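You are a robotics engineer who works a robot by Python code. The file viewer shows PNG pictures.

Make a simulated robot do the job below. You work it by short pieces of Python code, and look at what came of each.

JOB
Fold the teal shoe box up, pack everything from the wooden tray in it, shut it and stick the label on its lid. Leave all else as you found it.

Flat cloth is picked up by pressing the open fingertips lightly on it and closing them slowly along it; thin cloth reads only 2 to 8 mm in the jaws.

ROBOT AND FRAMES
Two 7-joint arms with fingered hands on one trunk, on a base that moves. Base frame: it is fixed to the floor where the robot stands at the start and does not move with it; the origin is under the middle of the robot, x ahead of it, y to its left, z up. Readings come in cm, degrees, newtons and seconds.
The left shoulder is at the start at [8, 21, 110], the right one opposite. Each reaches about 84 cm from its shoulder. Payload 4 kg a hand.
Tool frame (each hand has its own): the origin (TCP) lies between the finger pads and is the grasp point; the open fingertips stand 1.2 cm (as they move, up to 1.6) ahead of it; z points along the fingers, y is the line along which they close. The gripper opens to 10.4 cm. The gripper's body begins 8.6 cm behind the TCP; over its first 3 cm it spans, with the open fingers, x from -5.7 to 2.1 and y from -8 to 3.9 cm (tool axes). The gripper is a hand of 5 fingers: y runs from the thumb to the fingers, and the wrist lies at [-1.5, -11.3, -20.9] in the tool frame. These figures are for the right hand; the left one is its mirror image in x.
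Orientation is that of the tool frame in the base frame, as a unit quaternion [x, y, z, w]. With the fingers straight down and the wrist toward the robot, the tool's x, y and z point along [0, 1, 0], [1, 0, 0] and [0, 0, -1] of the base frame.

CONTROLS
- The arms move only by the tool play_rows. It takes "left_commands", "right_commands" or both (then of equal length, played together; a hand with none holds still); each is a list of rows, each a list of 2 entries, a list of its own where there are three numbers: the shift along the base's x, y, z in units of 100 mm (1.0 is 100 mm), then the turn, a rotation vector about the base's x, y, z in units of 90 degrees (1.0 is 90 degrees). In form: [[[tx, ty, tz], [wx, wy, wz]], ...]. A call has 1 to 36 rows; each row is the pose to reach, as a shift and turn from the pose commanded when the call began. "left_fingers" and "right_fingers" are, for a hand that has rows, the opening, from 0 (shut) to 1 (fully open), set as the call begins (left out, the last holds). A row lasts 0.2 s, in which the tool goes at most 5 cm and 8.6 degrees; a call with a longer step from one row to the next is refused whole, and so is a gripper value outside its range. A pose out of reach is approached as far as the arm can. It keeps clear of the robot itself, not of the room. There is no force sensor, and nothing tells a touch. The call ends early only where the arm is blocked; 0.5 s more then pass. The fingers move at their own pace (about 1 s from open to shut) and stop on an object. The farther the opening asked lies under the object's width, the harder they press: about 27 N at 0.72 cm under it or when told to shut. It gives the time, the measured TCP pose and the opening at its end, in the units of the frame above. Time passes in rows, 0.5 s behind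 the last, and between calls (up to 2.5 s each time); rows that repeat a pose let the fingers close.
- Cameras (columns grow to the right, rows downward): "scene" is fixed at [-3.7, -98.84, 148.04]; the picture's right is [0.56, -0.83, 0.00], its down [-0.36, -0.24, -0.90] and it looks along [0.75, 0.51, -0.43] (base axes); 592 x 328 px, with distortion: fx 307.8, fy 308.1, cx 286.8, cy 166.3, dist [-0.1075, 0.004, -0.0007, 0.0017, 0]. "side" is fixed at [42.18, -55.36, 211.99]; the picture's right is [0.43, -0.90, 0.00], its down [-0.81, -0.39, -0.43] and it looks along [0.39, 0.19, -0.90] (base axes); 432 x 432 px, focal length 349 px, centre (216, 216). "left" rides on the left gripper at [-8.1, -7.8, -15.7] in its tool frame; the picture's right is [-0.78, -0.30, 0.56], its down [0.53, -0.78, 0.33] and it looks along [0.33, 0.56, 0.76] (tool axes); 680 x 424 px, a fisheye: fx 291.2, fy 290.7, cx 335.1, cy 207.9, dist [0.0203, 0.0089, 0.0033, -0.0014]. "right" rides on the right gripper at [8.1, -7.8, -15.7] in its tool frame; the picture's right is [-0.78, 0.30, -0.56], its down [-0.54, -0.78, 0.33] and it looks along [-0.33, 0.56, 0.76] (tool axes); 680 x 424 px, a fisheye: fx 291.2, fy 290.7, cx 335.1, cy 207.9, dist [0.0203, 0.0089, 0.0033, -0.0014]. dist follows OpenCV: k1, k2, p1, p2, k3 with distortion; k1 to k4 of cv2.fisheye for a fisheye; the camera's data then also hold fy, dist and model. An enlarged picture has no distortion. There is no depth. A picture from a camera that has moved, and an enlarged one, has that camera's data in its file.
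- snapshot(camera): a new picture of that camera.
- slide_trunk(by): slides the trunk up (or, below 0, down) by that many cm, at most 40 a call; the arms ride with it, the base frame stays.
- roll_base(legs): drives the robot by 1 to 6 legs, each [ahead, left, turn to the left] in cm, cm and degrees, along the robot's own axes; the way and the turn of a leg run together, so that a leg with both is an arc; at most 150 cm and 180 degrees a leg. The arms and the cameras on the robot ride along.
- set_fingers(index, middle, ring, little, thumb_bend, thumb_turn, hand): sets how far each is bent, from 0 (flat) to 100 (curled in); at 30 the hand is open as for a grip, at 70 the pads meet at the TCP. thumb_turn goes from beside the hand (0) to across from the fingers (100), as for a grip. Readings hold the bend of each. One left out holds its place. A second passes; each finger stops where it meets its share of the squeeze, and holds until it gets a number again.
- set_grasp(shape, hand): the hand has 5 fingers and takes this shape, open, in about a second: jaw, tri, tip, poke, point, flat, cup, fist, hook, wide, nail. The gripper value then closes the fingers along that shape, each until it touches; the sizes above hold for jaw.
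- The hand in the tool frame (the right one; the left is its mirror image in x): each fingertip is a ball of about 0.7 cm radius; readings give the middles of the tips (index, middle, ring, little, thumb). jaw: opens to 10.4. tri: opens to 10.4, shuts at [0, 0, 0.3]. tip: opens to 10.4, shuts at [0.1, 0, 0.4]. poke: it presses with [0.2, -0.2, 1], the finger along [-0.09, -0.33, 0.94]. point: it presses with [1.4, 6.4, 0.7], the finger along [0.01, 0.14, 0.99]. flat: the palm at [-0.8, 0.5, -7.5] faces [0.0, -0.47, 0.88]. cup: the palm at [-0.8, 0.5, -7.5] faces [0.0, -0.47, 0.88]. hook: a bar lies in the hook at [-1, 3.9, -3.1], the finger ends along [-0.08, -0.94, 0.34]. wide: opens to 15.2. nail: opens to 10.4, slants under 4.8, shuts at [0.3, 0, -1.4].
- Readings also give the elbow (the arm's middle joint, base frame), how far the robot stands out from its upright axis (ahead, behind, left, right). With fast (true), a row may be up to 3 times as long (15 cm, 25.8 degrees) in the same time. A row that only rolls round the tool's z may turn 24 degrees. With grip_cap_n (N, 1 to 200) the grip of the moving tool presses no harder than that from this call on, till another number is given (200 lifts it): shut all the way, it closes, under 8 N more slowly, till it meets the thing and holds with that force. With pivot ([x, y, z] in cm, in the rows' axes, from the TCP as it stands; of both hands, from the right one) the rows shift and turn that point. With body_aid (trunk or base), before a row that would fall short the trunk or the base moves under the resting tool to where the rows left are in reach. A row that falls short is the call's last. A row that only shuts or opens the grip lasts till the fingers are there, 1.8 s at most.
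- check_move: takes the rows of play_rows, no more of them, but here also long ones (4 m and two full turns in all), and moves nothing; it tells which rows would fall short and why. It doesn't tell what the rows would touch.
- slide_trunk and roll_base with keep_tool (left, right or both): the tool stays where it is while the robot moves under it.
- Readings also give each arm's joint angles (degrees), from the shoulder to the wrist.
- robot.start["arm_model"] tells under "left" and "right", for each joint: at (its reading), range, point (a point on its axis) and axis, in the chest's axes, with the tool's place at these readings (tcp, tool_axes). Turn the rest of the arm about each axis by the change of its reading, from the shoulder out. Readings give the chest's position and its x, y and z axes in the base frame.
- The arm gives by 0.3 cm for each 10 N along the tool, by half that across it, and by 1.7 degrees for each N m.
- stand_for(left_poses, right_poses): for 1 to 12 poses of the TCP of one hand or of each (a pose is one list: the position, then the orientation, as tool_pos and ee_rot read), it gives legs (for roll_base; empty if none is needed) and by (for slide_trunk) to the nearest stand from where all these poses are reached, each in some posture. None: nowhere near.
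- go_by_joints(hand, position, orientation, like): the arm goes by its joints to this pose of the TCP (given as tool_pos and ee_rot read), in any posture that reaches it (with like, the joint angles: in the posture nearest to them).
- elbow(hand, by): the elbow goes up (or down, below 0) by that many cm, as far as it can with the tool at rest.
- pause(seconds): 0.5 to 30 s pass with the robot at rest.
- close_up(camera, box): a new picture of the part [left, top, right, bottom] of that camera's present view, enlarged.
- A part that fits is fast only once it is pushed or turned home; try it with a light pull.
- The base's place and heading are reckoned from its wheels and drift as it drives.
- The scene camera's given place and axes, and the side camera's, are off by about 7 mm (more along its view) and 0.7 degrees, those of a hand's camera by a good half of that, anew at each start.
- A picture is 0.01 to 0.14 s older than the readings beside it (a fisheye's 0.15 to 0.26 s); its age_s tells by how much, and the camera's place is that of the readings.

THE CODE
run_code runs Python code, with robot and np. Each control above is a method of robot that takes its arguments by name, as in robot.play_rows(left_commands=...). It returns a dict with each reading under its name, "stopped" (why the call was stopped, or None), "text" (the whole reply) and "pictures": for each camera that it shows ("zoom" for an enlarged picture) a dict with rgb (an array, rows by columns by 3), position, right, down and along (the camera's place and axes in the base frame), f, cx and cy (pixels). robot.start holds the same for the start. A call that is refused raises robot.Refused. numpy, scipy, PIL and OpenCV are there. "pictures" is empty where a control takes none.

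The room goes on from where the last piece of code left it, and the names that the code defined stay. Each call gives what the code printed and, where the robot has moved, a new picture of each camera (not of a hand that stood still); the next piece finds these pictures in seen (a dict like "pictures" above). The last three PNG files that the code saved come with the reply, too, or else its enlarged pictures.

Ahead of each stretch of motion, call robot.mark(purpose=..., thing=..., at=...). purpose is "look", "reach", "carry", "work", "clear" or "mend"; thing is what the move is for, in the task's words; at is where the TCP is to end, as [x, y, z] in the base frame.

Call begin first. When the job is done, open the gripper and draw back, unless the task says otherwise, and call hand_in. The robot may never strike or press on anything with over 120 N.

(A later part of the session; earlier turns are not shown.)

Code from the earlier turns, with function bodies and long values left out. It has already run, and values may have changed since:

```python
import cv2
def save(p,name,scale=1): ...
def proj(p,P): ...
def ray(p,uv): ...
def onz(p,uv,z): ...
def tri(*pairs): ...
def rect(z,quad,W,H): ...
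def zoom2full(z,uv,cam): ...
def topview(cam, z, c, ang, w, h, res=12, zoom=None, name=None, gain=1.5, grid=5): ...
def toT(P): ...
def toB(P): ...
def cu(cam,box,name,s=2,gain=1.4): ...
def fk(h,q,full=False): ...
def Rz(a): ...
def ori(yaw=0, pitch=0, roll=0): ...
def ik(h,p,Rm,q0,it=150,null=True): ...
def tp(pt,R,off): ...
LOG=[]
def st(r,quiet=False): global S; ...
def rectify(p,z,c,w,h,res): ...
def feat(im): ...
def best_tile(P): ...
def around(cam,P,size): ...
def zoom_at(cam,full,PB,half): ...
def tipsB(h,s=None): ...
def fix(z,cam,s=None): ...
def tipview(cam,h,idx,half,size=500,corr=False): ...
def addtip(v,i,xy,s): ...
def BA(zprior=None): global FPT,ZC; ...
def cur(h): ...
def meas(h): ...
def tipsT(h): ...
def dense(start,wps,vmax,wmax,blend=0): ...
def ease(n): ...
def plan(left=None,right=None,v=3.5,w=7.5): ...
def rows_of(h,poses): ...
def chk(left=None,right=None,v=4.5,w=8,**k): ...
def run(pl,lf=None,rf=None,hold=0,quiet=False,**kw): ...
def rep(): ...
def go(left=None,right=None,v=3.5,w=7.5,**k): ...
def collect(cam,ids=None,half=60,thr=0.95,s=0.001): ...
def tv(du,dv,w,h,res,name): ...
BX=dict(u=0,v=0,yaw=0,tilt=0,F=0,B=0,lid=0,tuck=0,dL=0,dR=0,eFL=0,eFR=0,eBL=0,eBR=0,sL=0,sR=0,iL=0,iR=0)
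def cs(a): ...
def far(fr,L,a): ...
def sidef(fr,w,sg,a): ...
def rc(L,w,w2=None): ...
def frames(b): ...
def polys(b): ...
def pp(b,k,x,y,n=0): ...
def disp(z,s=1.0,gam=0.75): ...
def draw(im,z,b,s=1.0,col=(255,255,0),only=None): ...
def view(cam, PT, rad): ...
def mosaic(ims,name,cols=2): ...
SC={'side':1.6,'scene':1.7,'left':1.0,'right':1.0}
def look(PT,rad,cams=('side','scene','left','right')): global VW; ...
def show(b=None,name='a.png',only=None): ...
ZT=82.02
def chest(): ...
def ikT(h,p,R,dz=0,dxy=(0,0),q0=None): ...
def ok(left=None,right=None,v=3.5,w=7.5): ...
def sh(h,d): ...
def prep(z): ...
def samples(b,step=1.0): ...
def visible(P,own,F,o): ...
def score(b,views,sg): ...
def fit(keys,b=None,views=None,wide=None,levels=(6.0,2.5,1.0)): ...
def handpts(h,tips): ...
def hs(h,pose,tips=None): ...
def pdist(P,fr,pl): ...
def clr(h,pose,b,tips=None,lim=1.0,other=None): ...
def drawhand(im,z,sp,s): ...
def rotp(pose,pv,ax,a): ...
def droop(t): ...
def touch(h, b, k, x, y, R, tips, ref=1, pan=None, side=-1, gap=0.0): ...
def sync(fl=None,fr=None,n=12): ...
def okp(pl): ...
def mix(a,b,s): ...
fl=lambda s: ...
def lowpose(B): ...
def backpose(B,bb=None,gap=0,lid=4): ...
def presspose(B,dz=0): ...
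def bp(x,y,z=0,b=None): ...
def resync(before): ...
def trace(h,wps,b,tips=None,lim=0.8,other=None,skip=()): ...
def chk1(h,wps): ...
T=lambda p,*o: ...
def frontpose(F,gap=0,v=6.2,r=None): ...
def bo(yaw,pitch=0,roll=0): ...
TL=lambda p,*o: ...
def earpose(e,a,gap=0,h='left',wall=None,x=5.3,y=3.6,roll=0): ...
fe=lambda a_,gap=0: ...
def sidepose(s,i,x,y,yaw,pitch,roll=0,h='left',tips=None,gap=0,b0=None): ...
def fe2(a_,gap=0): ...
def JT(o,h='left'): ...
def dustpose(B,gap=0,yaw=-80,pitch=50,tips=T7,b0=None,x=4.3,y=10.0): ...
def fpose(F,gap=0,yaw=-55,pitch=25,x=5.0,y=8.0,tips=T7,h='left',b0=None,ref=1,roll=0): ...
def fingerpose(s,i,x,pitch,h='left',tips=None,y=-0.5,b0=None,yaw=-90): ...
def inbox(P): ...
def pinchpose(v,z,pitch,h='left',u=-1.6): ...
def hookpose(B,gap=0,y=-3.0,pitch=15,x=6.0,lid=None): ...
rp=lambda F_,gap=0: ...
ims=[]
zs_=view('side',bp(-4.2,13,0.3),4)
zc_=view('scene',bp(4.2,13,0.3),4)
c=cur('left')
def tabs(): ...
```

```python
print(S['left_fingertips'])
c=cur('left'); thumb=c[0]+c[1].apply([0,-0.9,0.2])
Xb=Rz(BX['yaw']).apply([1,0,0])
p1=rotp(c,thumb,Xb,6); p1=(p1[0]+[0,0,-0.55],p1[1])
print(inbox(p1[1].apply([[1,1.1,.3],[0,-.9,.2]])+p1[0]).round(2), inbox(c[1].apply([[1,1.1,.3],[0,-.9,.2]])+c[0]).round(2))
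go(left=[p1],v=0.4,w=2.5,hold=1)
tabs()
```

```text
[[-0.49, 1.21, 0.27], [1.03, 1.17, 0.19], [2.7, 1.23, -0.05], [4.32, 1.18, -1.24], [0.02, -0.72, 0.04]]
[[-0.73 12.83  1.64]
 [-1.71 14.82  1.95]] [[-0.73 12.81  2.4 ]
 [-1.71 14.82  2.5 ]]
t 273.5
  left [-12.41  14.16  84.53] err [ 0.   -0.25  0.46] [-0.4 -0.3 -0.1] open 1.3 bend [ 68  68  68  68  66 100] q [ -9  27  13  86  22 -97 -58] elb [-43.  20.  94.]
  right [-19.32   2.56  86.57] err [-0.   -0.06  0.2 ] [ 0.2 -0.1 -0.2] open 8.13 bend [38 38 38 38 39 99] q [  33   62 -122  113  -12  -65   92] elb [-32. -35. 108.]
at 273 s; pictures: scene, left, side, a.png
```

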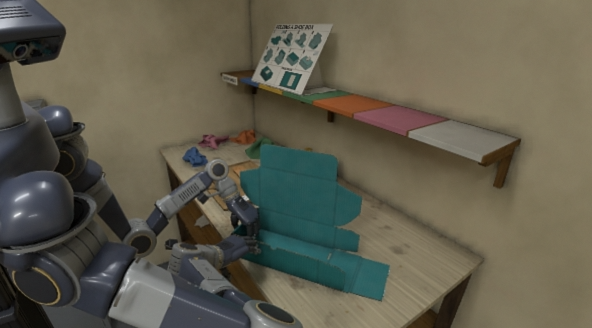

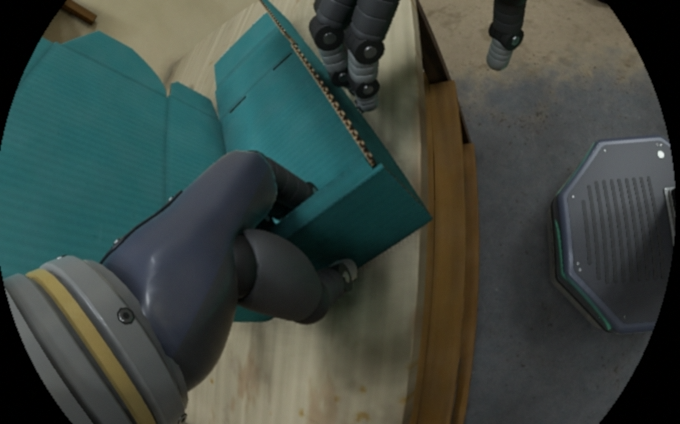

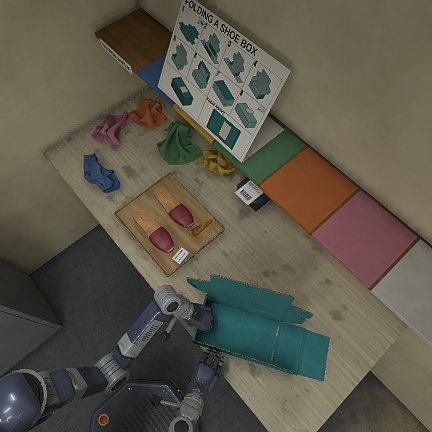

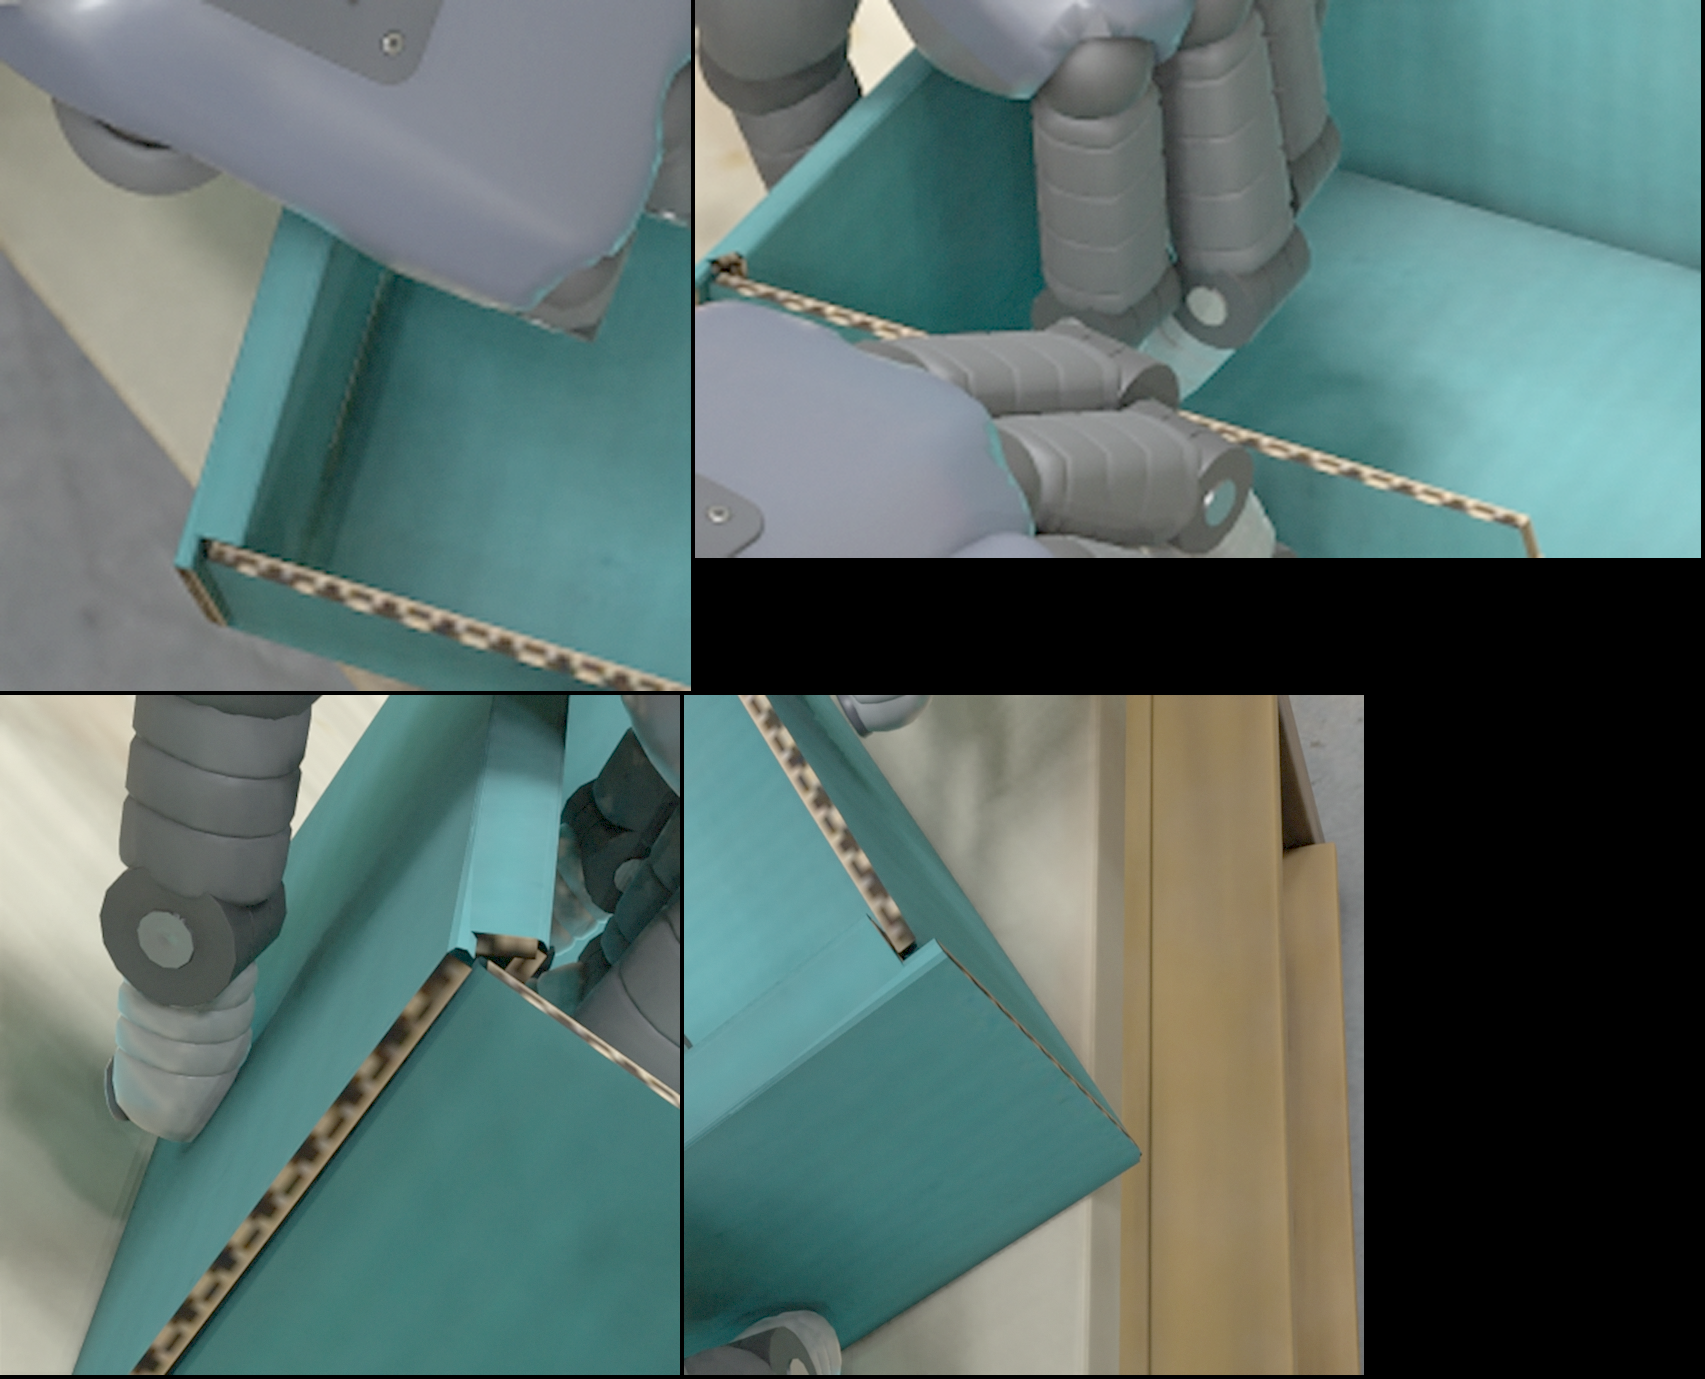

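```python
look(bp(0,6,5),20); BX.update(sL=90,iL=180); fit(['u','v','yaw','F','B'],levels=(2.5,1.0))
z=view('right',bp(-7.7,13.8,8.6),1.6); im=disp(z,1.0,0.5)
print(z['rgb'].shape)
for phi in (50,60,70,80,90):
    a=bp(-7.62,14.08,8.6); b=bp(-7.62,14.08-.68*np.sin(np.radians(phi)),8.6+.68*np.cos(np.radians(phi)))
    uv=proj(z,toB(np.array([a,b]))); d=uv[1]-uv[0]; print(phi,uv.round(0).tolist(),np.degrees(np.arctan2(d[1],d[0])).round(1))
z2=view('side',bp(-4.2,13,0.3),3); im2=disp(z2,1.6,0.45)
z3=view('scene',bp(-7.7,13.8,8.6),2.5); im3=disp(z3,1.7,0.5)
z4=view('scene',bp(6,13.2,0.5),3); im4=disp(z4,1.7,0.5)
mosaic([im,im2,im3,im4],'a.png')
```

```text
{'u': -3.37, 'v': 3.28, 'yaw': 31.99, 'F': 92.0, 'B': 87.75}
(680, 680, 3)
50 [[321.0, 328.0], [414.0, 326.0]] -1.7
60 [[321.0, 328.0], [414.0, 341.0]] 7.9
70 [[321.0, 328.0], [412.0, 356.0]] 17.2
80 [[321.0, 328.0], [406.0, 371.0]] 26.5
90 [[321.0, 328.0], [398.0, 383.0]] 35.6
at 273 s; pictures: none, as the robot has not moved
```

View a.png

```text
The path a.png is not an absolute path, it should start with `/`. Maybe you meant /a.png?
```

```python
import os
print(os.getcwd(), os.listdir('.')[:10])
mosaic([im,im2,im3,im4],'d.png')
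```

```text
/workdir/runs/start0 ['now.json', '.link', '.new', 'a.png', '.mark', 'c.png', '.shown', 'z3.png', 'z1.png', 'printed.txt']
at 273 s; pictures: none, as the robot has not moved
```

View /workdir/runs/start0/d.png

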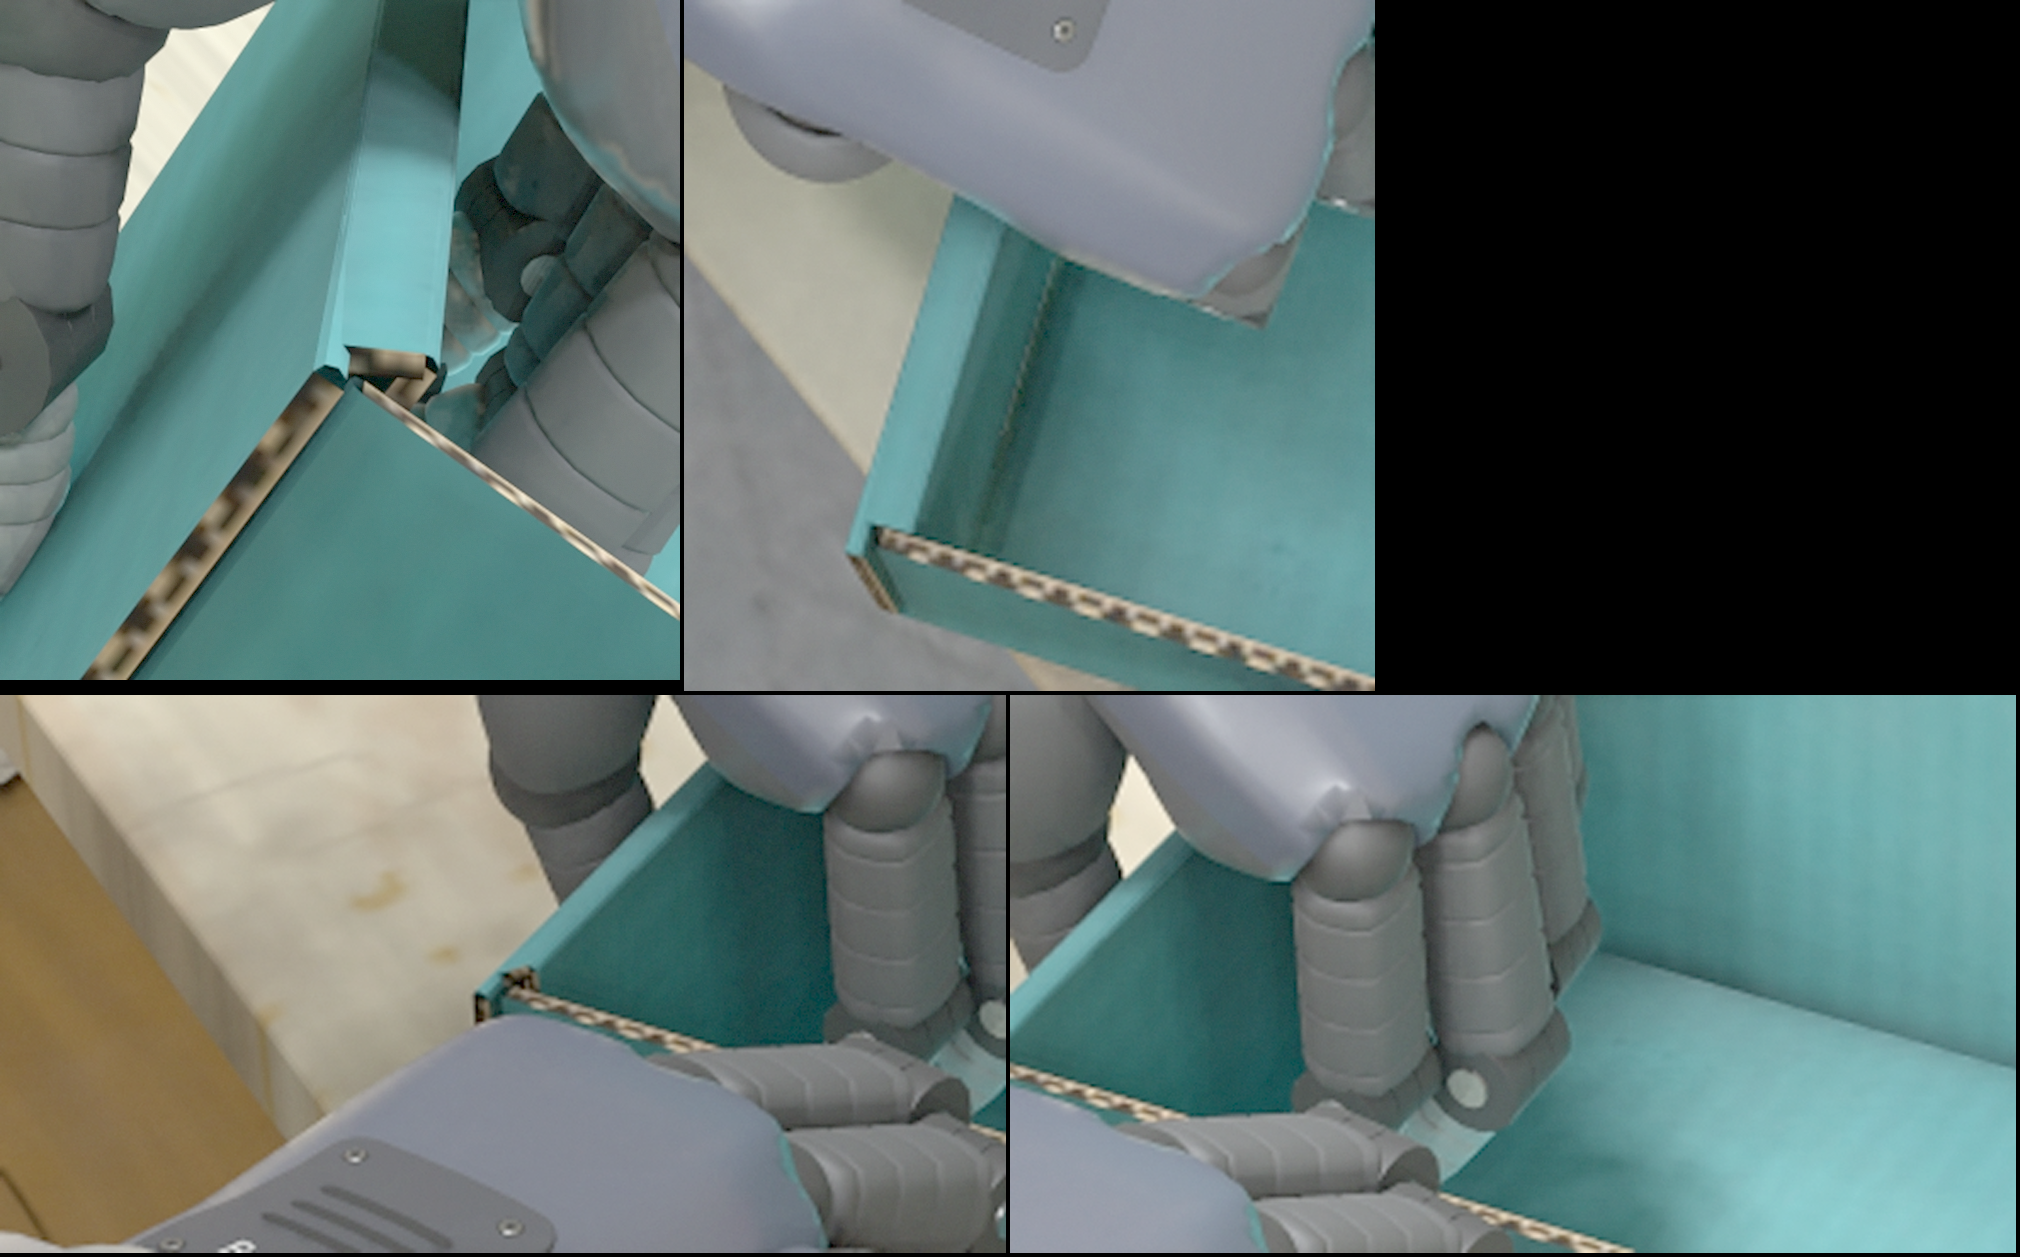

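```python
f=lambda z,uv,s,h:inbox(toT(onz(z,np.array(uv)/s,ZT+h))).round(2).tolist()
print('brown line',[f(z2,uv,1.6,0.3) for uv in((1056-684,263),(1001-684,445))])
print('ridge outer',[f(z2,uv,1.6,8.7) for uv in((955-684,198),(846-684,553))],'inner',[f(z2,uv,1.6,9.0) for uv in((1003-684,226),(915-684,530))])
print('outer wall foot',f(z2,(897-684,612),1.6,0.1))
print('back foot corner',f(z4,(1600-1010,948-695),1.7,0.25))
# the still open slots on the right, for comparison
z5=view('side',bp(-4.2,-13.4,0.3),3); im5=disp(z5,1.6,0.45)
for q_ in [(-5.85,13.18),(-2.55,13.18),(-5.85,13.66),(-2.55,13.66),(-7.9,14.08)]:
    cv2.circle(im2,tuple((proj(z2,toB(bp(q_[0],q_[1],0.25)))[0]*1.6).astype(int)),3,(255,0,0),-1)
    cv2.circle(im5,tuple((proj(z5,toB(bp(q_[0],-q_[1],0.25)))[0]*1.6).astype(int)),3,(255,0,0),-1)
mosaic([im2,im5],'a.png'); print(inbox(tipsT('left')).round(2))
```

```text
brown line [[[-3.11, 13.33, 0.3]], [[-5.63, 13.33, 0.3]]]
ridge outer [[[-3.61, 14.16, 8.7]], [[-8.19, 14.15, 8.7]]] inner [[[-3.8, 13.42, 9.0]], [[-7.69, 13.36, 9.0]]]
outer wall foot [[-8.09, 14.05, 0.1]]
back foot corner [[7.73, 12.87, 0.25]]
[[-2.43 12.85  2.12]
 [-0.91 12.83  2.21]
 [ 0.76 12.75  2.39]
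 [ 2.37 12.55  3.63]
 [-1.9  14.78  2.54]]
at 273 s; pictures: a.png
```

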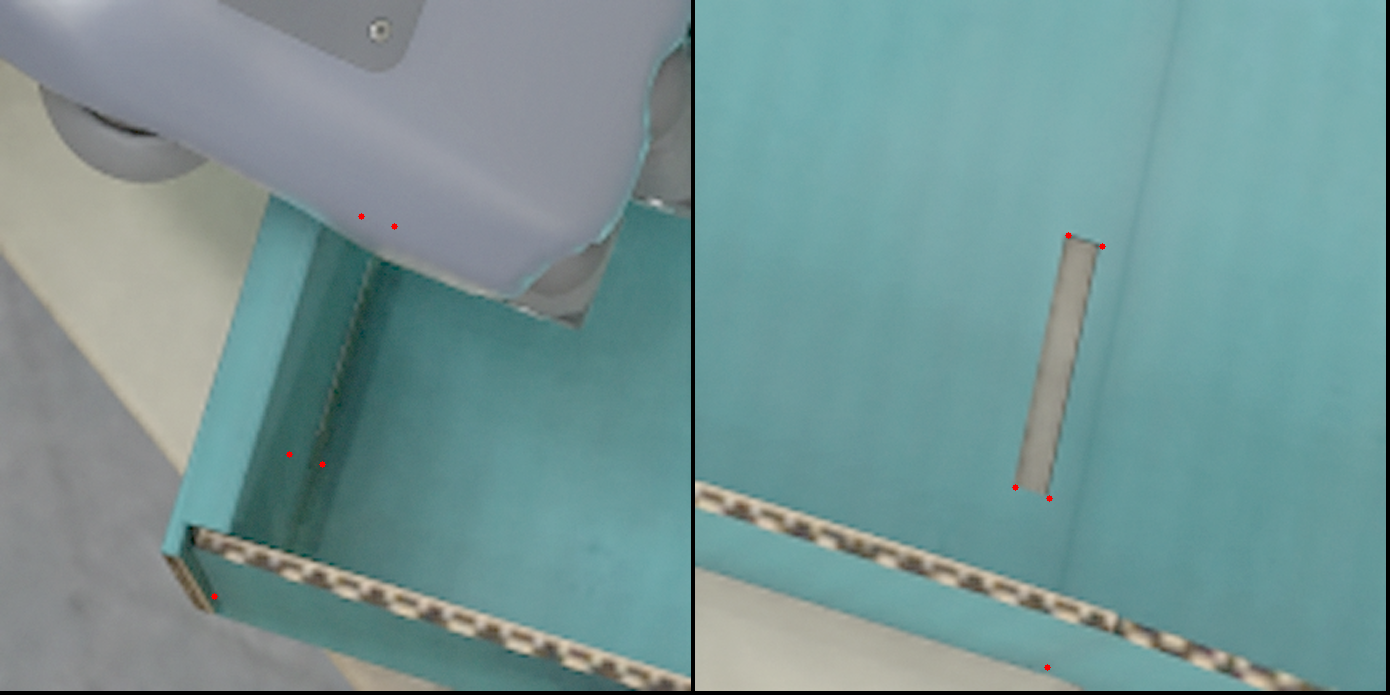

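```python
def ridge(name='a.png'):
    z=view('right',bp(-7.7,13.8,8.6),1.6); z2=view('side',bp(-4.2,13,0.3),3); z3=view('scene',bp(-3,13.8,8.6),6)
    mosaic([disp(z,1.0,0.5),disp(z2,1.6,0.45),disp(z3,1.7,0.5)],name)
c=cur('left'); print(inbox(c[0]))
Rn=Rz(0)*rotp(c,c[0],Xb,-7)[1]
robot.mark(purpose='work',thing='top of the left side wall of the shoe box',at=[float(x) for x in toB(np.r_[c[0][:2],ZT+1.4])])
go(left=[(np.r_[c[0][:2],ZT+0.75],Rn)],v=0.4,w=3,lf=0.0,grip_cap_n=12,hold=1)
print(inbox(tipsT('left')).round(2)); ridge()
```

```text
[-1.76 14.23  2.05]
t 274.8
  left [-12.33  14.09  83.47] err [ 0.08 -0.33  0.7 ] [-0.2 -0.3  0. ] open 1.35 bend [ 68  67  67  68  66 100] q [ -8  23  16  86  29 -92 -63] elb [-44.  20.  93.]
  right [-19.32   2.54  86.57] err [-0.01 -0.08  0.2 ] [ 0.2 -0.1 -0.2] open 8.13 bend [38 38 38 38 39 99] q [  34   62 -122  113  -12  -64   92] elb [-33. -36. 108.]
[[-2.49 12.72  1.18]
 [-0.9  12.61  1.22]
 [ 0.85 12.68  1.5 ]
 [ 2.4  12.59  2.73]
 [-1.83 14.67  1.31]]
at 275 s; pictures: scene, left, side, a.png
```

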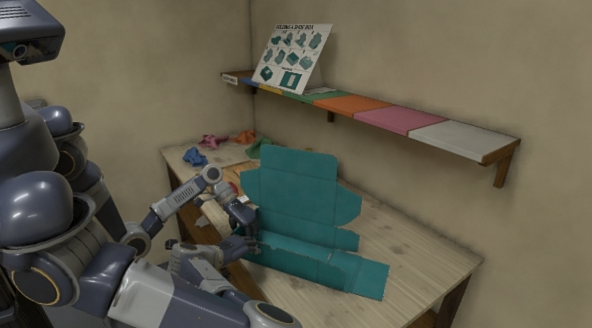

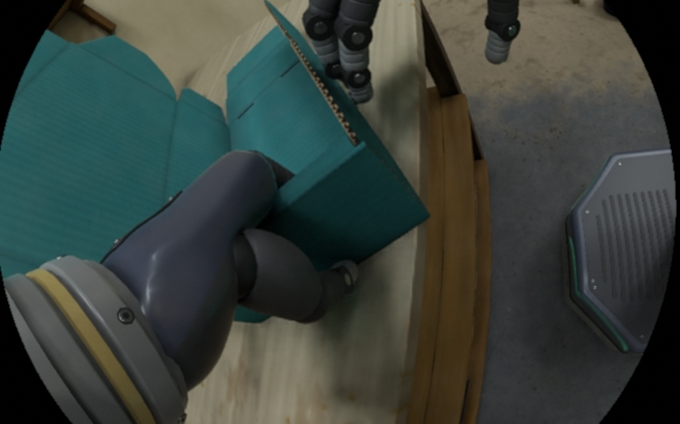

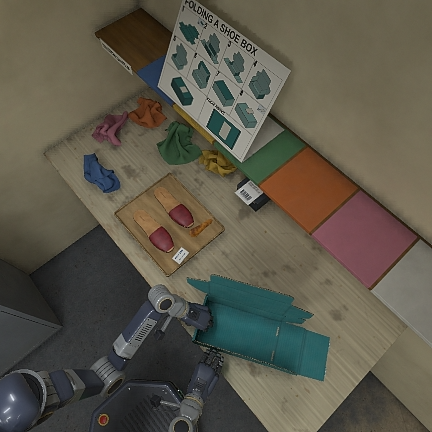

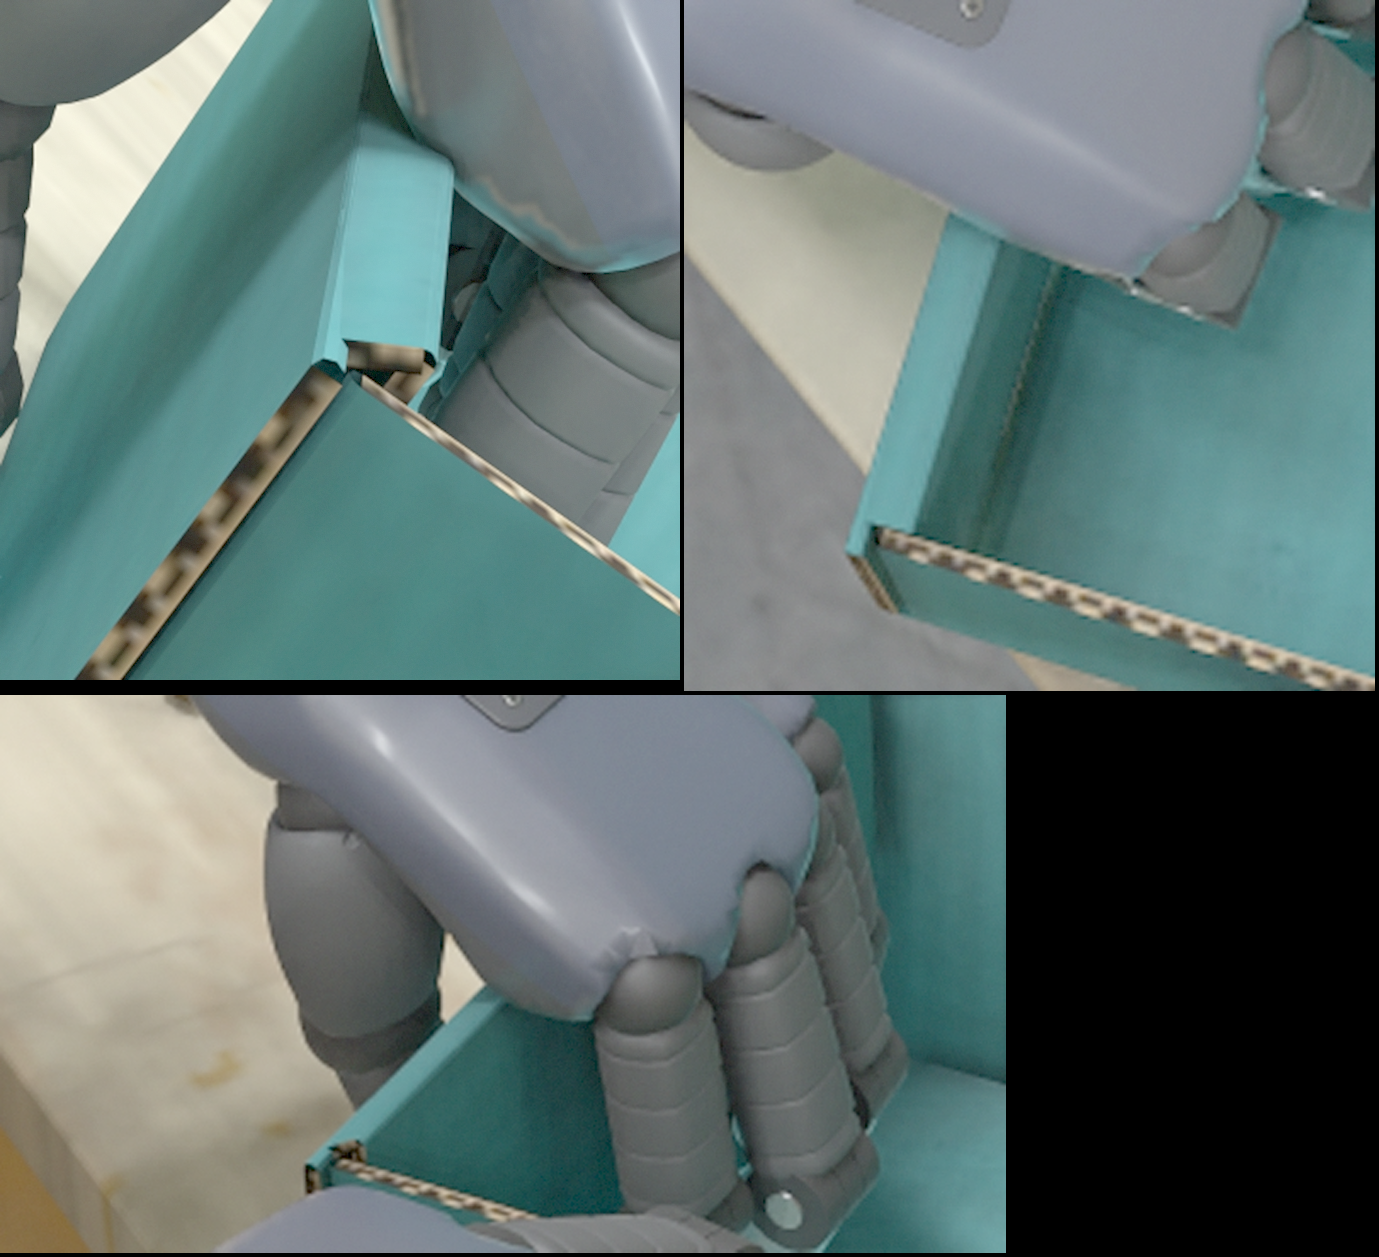

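```python
import re
base=set(LOG[-1].keys())
for e_ in LOG:
    d=set(e_.keys())-base
    if d: print(e_['time'],{k:e_[k] for k in d})
TXT=[]
_st=st
def st(r,quiet=False):
    ex=[l for l in r['text'].split('\n') if not re.match(r'(time|left|right|chest|trunk|robot|stands)',l)]
    if ex: print('EXTRA',ex)
    TXT.append(r['text']); return _st(r,quiet)
print(S['text'][-400:])
```

```text
9.4 {"right joints allow a turn about the tool's z of": [130.0, -130.0]}
25.5 {"right joints allow a turn about the tool's z of": [170.0, -30.0]}
27.2 {"right joints allow a turn about the tool's z of": [210.0, -60.0]}
29.7 {"right joints allow a turn about the tool's z of": [170.0, -120.0]}
32.8 {"right joints allow a turn about the tool's z of": [230.0, -10.0]}
40.5 {"right joints allow a turn about the tool's z of": [200.0, -20.0]}
45.2 {"right joints allow a turn about the tool's z of": [280.0, -40.0]}
49.0 {"right joints allow a turn about the tool's z of": [270.0, -60.0]}
51.5 {"right joints allow a turn about the tool's z of": [160.0, -110.0]}
54.0 {"right joints allow a turn about the tool's z of": [250.0, -80.0]}
55.1 {"right joints allow a turn about the tool's z of": [280.0, -60.0]}
56.9 {"right joints allow a turn about the tool's z of": [60.0, -10.0]}
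66.2 {"right joints allow a turn about the tool's z of": [180.0, -80.0]}
69.9 {"right joints allow a turn about the tool's z of": [130.0, -90.0]}
72.8 {"right joints allow a turn about the tool's z of": [260.0, -80.0]}
73.9 {"right joints allow a turn about the tool's z of": [250.0, -20.0]}
77.6 {"right joints allow a turn about the tool's z of": [130.0, -110.0]}
95.6 {"right joints allow a turn about the tool's z of": [270.0, -60.0]}
98.8 {"right joints allow a turn about the tool's z of": [170.0, -80.0]}
107.3 {"right joints allow a turn about the tool's z of": [90.0, -110.0]}
110.4 {"right joints allow a turn about the tool's z of": [0.0, -40.0]}
113.0 {"right joints allow a turn about the tool's z of": [80.0, -280.0]}
114.1 {"right joints allow a turn about the tool's z of": [60.0, -140.0]}
116.0 {"right joints allow a turn about the tool's z of": [40.0, -290.0]}
117.9 {"right joints allow a turn about the tool's z of": [10.0, -70.0]}
119.7 {"right joints allow a turn about the tool's z of": [100.0, -20.0]}
152.4 {"right joints allow a turn about the tool's z of": [230.0, -310.0]}
156.0 {"right joints allow a turn about the tool's z of": [180.0, -110.0]}
160.3 {"right joints allow a turn about the tool's z of": [0.0, -50.0]}
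259.5 {"right joints allow a turn about the tool's z of": [90.0, -60.0]}
261.2 {"right joints allow a turn about the tool's z of": [130.0, -100.0]}
262.3 {"right joints allow a turn about the tool's z of": [130.0, -100.0]}
266.7 {"right joints allow a turn about the tool's z of": [80.0, -340.0]}
267.9 {"right joints allow a turn about the tool's z of": [80.0, -340.0]}
269.3 {"right joints allow a turn about the tool's z of": [80.0, -340.0]}
33.5, 61.7, -121.8, 112.8, -11.8, -64.5, 91.8]
right_elbow: [17.09, -80.37, 107.95]
left joints allow a turn about the tool's z of: [140.0, -240.0]
trunk travel left (down, up): [-58.6, 25.4]
robot x, y, heading: [3.77, -34.91, -22.0]
stands out: [56.7, 27.0, 28.7, 44.0]
chest position: [3.93, -34.82, 120.97]
chest axes: [[0.9269, -0.3753, -0.001], [0.3753, 0.9269, 0.0002], [0.0008, -0.0006, 1.0]]
at 275 s; pictures: none, as the robot has not moved
```

```python
c=cur('left')
go(left=[(c[0]+[0,0,-0.75]+Rz(BX['yaw']).apply([0,-0.1,0]),c[1])],v=0.3,w=3,hold=1)
print(inbox(tipsT('left')).round(2)); ridge()
```

```text
t 275.6
  left [-12.23  14.05  83.31] err [ 0.12 -0.28  1.29] [-0.7 -0.5  0.1] open 1.5 bend [ 70  68  68  68  65 100] q [ -8  23  16  85  30 -91 -63] elb [-45.  21.  93.]
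  right [-19.44   2.57  86.67] err [-0.13 -0.04  0.3 ] [ 0.2 -0.1 -0.2] open 8.13 bend [38 38 38 38 39 99] q [  34   62 -122  113  -12  -64   92] elb [-33. -36. 108.]
[[-2.49 12.73  1.13]
 [-0.73 12.63  1.12]
 [ 0.92 12.61  1.35]
 [ 2.47 12.53  2.58]
 [-1.73 14.71  1.17]]
at 276 s; pictures: scene, side, a.png
```

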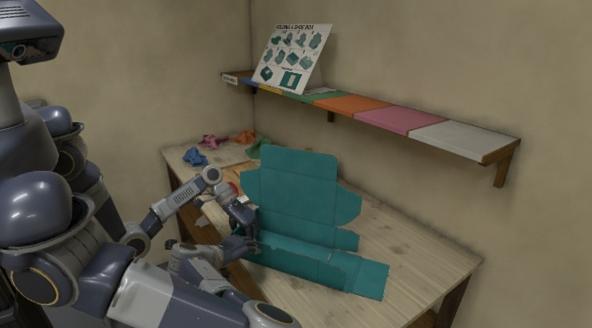

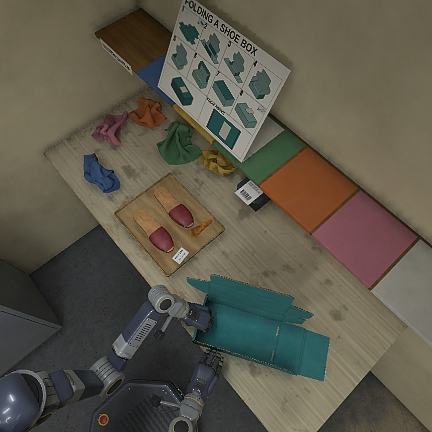

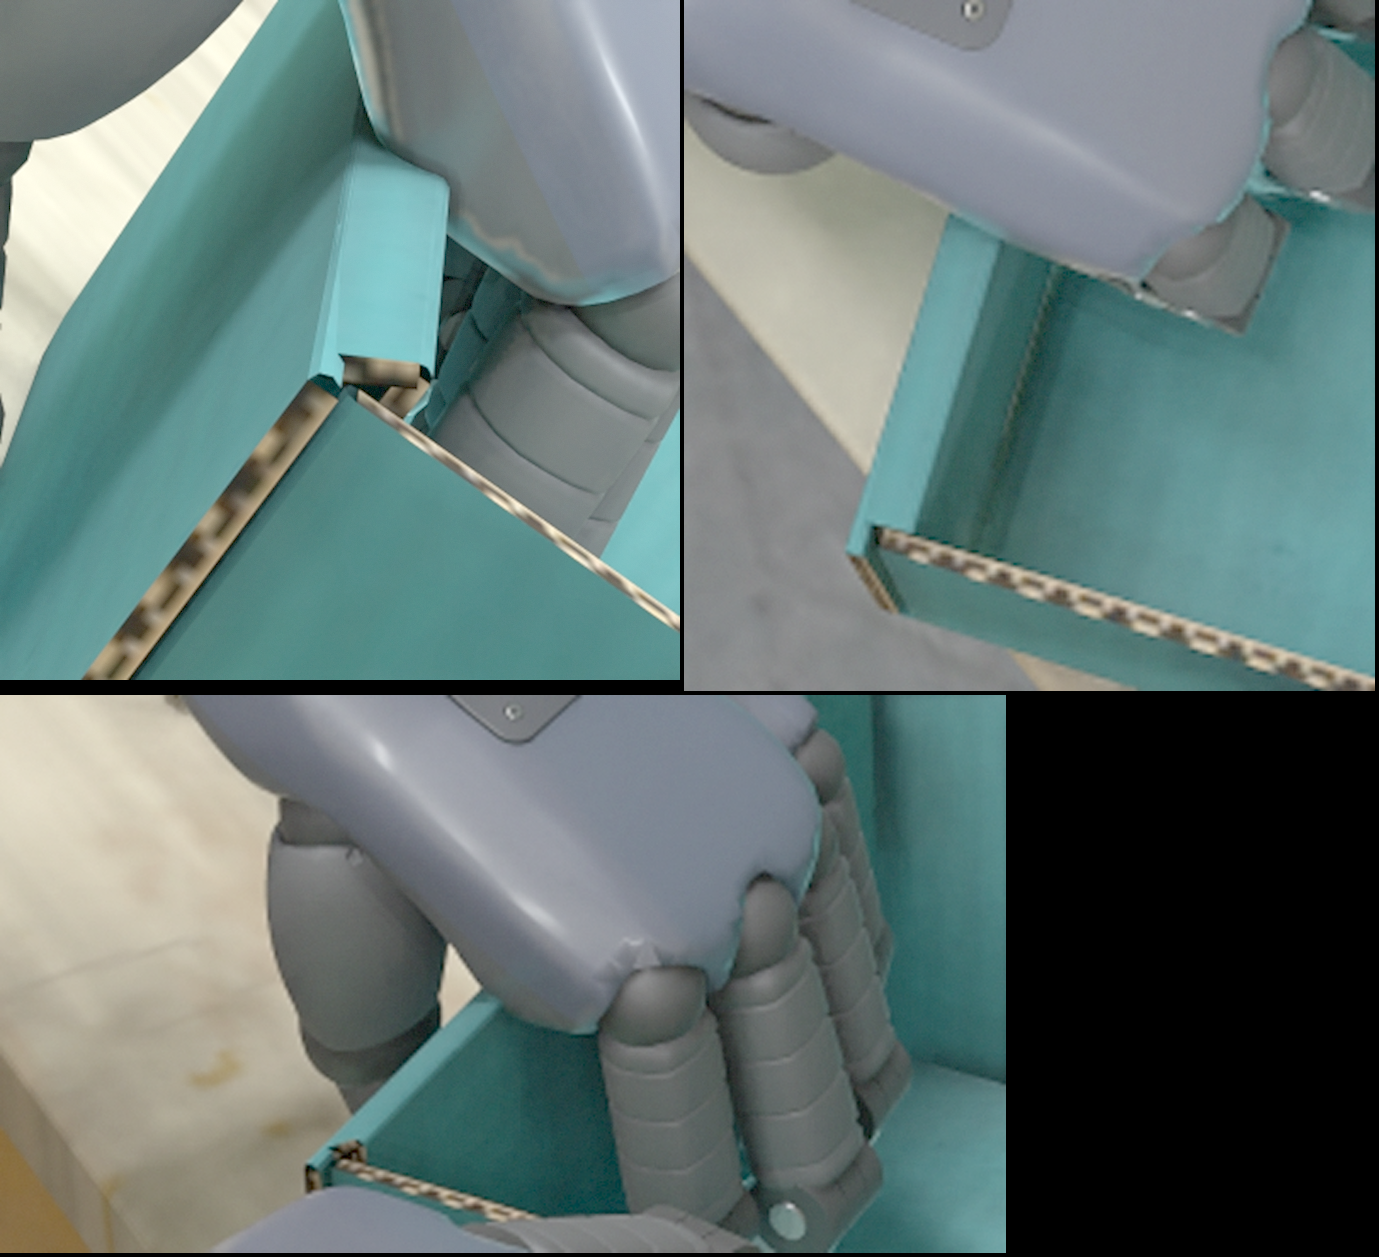

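```python
robot.mark(purpose='clear',thing='left side wall of the shoe box',at=[float(x) for x in toB(bp(-1.8,13.8,6))])
go(left=[(bp(-1.8,13.8,2.2),bo(-90,0)),(bp(-1.8,13.8,6.0),bo(-90,0))],right=[sh('right',Rz(BX['yaw']).apply([-2.0,0,0]))],v=1.5,w=4,lf=0.3,grip_cap_n=200)
look(bp(0,6,5),20); fit(['u','v','yaw','F','B'],levels=(2.5,1.0))
z=view('right',bp(-7.7,13.8,8.6),1.6); z2=view('side',bp(-4.2,13,0.3),3); z3=view('scene',bp(4.2,13.2,0.5),4)
mosaic([disp(z,1.0,0.5),disp(z2,1.6,0.45),disp(z3,1.7,0.5)],'a.png')
```

```text
t 277.3
  left [-12.34  13.84  87.98] err [-0.12 -0.2  -0.04] [-0.6  0.2 -0.2] open 2.71 bend [ 61  61  60  60  63 100] q [ -8  27  14  91  27 -99 -56] elb [-43.  21.  93.]
  right [-20.85   1.64  86.39] err [0.16 0.08 0.02] [ 0.1  0.  -0.3] open 8.13 bend [38 38 38 38 39 99] q [  36   62 -125  116  -14  -66   94] elb [-33. -37. 108.]
{'u': -3.64, 'v': 3.55, 'yaw': 33.04, 'F': 85.62, 'B': 83.5}
at 277 s; pictures: scene, right, left, side, a.png
```

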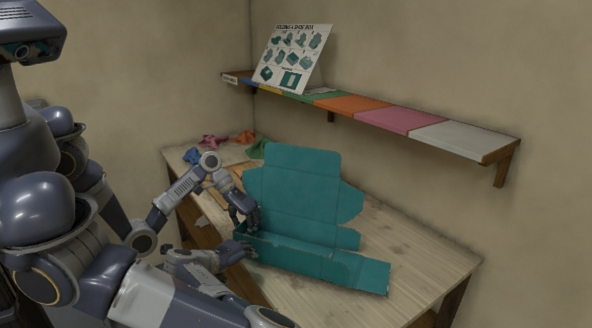

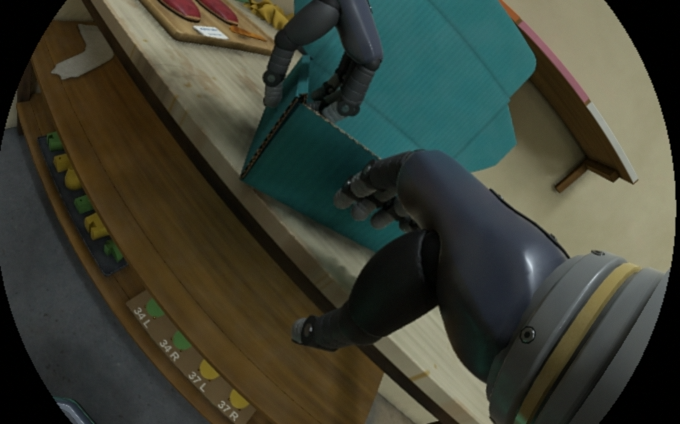

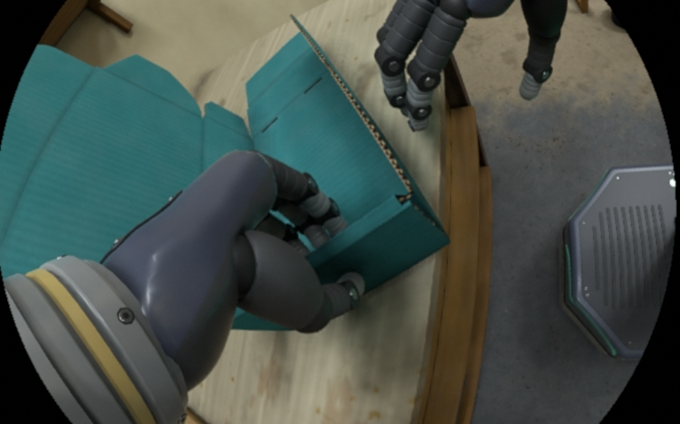

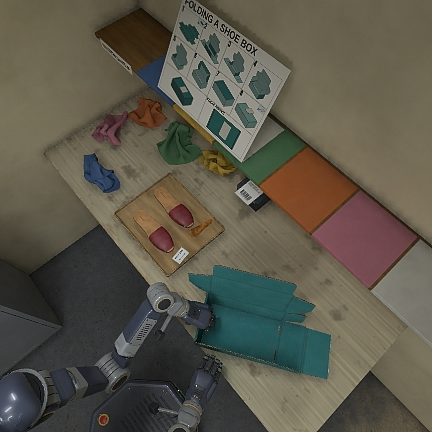

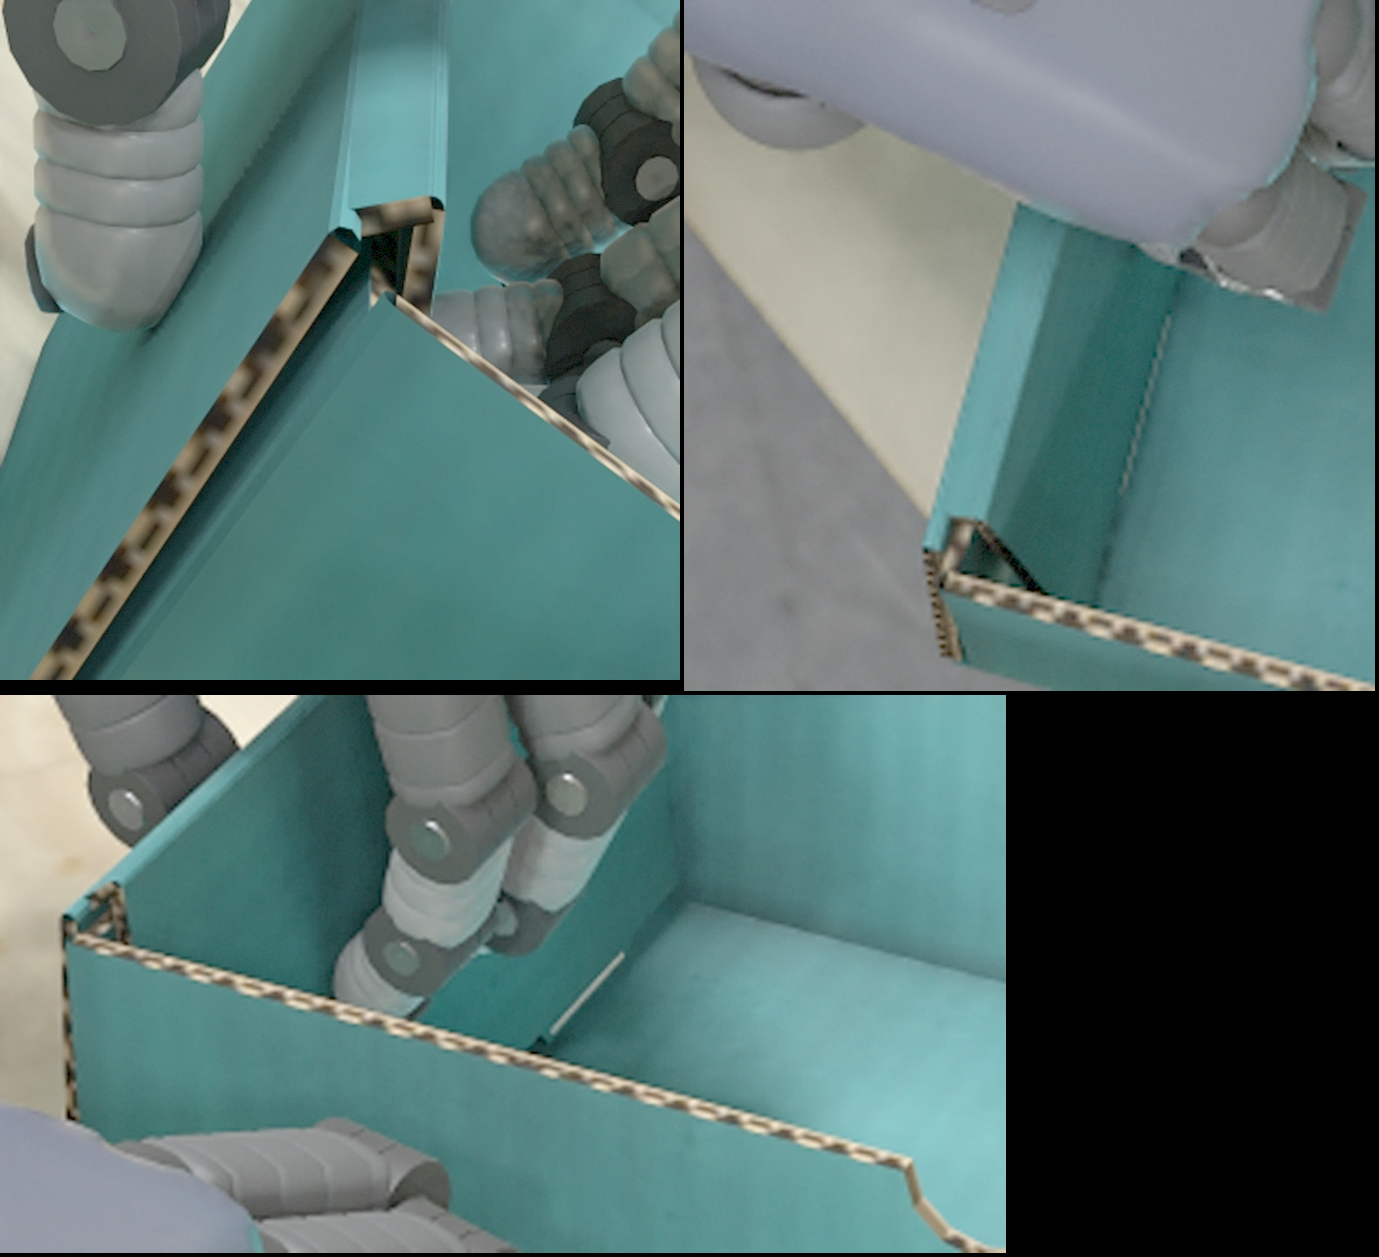

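```python
robot.mark(purpose='mend',thing='left inner wall of the shoe box',at=[float(x) for x in toB(bp(-1.8,13.7,3.0))])
go(left=[(bp(-1.8,13.6,3.0),bo(-90,0))],v=1.2,w=4,quiet=True)
go(left=[cur('left')],lf=0.0,hold=2)
look(bp(0,6,5),20); fit(['u','v','yaw','F','B'],levels=(2.5,1.0))
z=view('right',bp(-7.7,13.8,8.6),1.6); z2=view('side',bp(-4.2,13,0.3),3); z3=view('scene',bp(-3,13.8,8.6),6)
im2=disp(z2,1.6,0.45)
for q_ in [(-5.85,13.18,.25),(-5.85,13.66,.25),(-7.62,13.42,9.05),(-4,13.42,9.05)]:
    cv2.circle(im2,tuple((proj(z2,toB(bp(*q_)))[0]*1.6).astype(int)),3,(255,0,0),-1)
mosaic([disp(z,1.0,0.5),im2,disp(z3,1.7,0.5)],'a.png'); print(inbox(tipsT('left')).round(2))
```

```text
t 279.6
  left [-12.67  13.83  85.11] err [-0.1  -0.15  0.09] [-0.4 -0.1  0. ] open 1.37 bend [ 67  66  66  66  67 100] q [ -9  24  14  90  27 -94 -57] elb [-45.  20.  93.]
  right [-20.89   1.6   86.45] err [0.12 0.05 0.08] [ 0.1  0.  -0.3] open 8.13 bend [38 38 38 38 39 99] q [  36   62 -125  116  -14  -66   93] elb [-33. -37. 108.]
{'u': -2.98, 'v': 3.13, 'yaw': 33.82, 'F': 88.62, 'B': 85.25}
[[-2.6  12.9   2.82]
 [-1.   12.92  2.8 ]
 [ 0.58 12.84  3.06]
 [ 2.19 12.83  4.28]
 [-2.16 14.8   3.12]]
at 280 s; pictures: scene, left, side, a.png
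```

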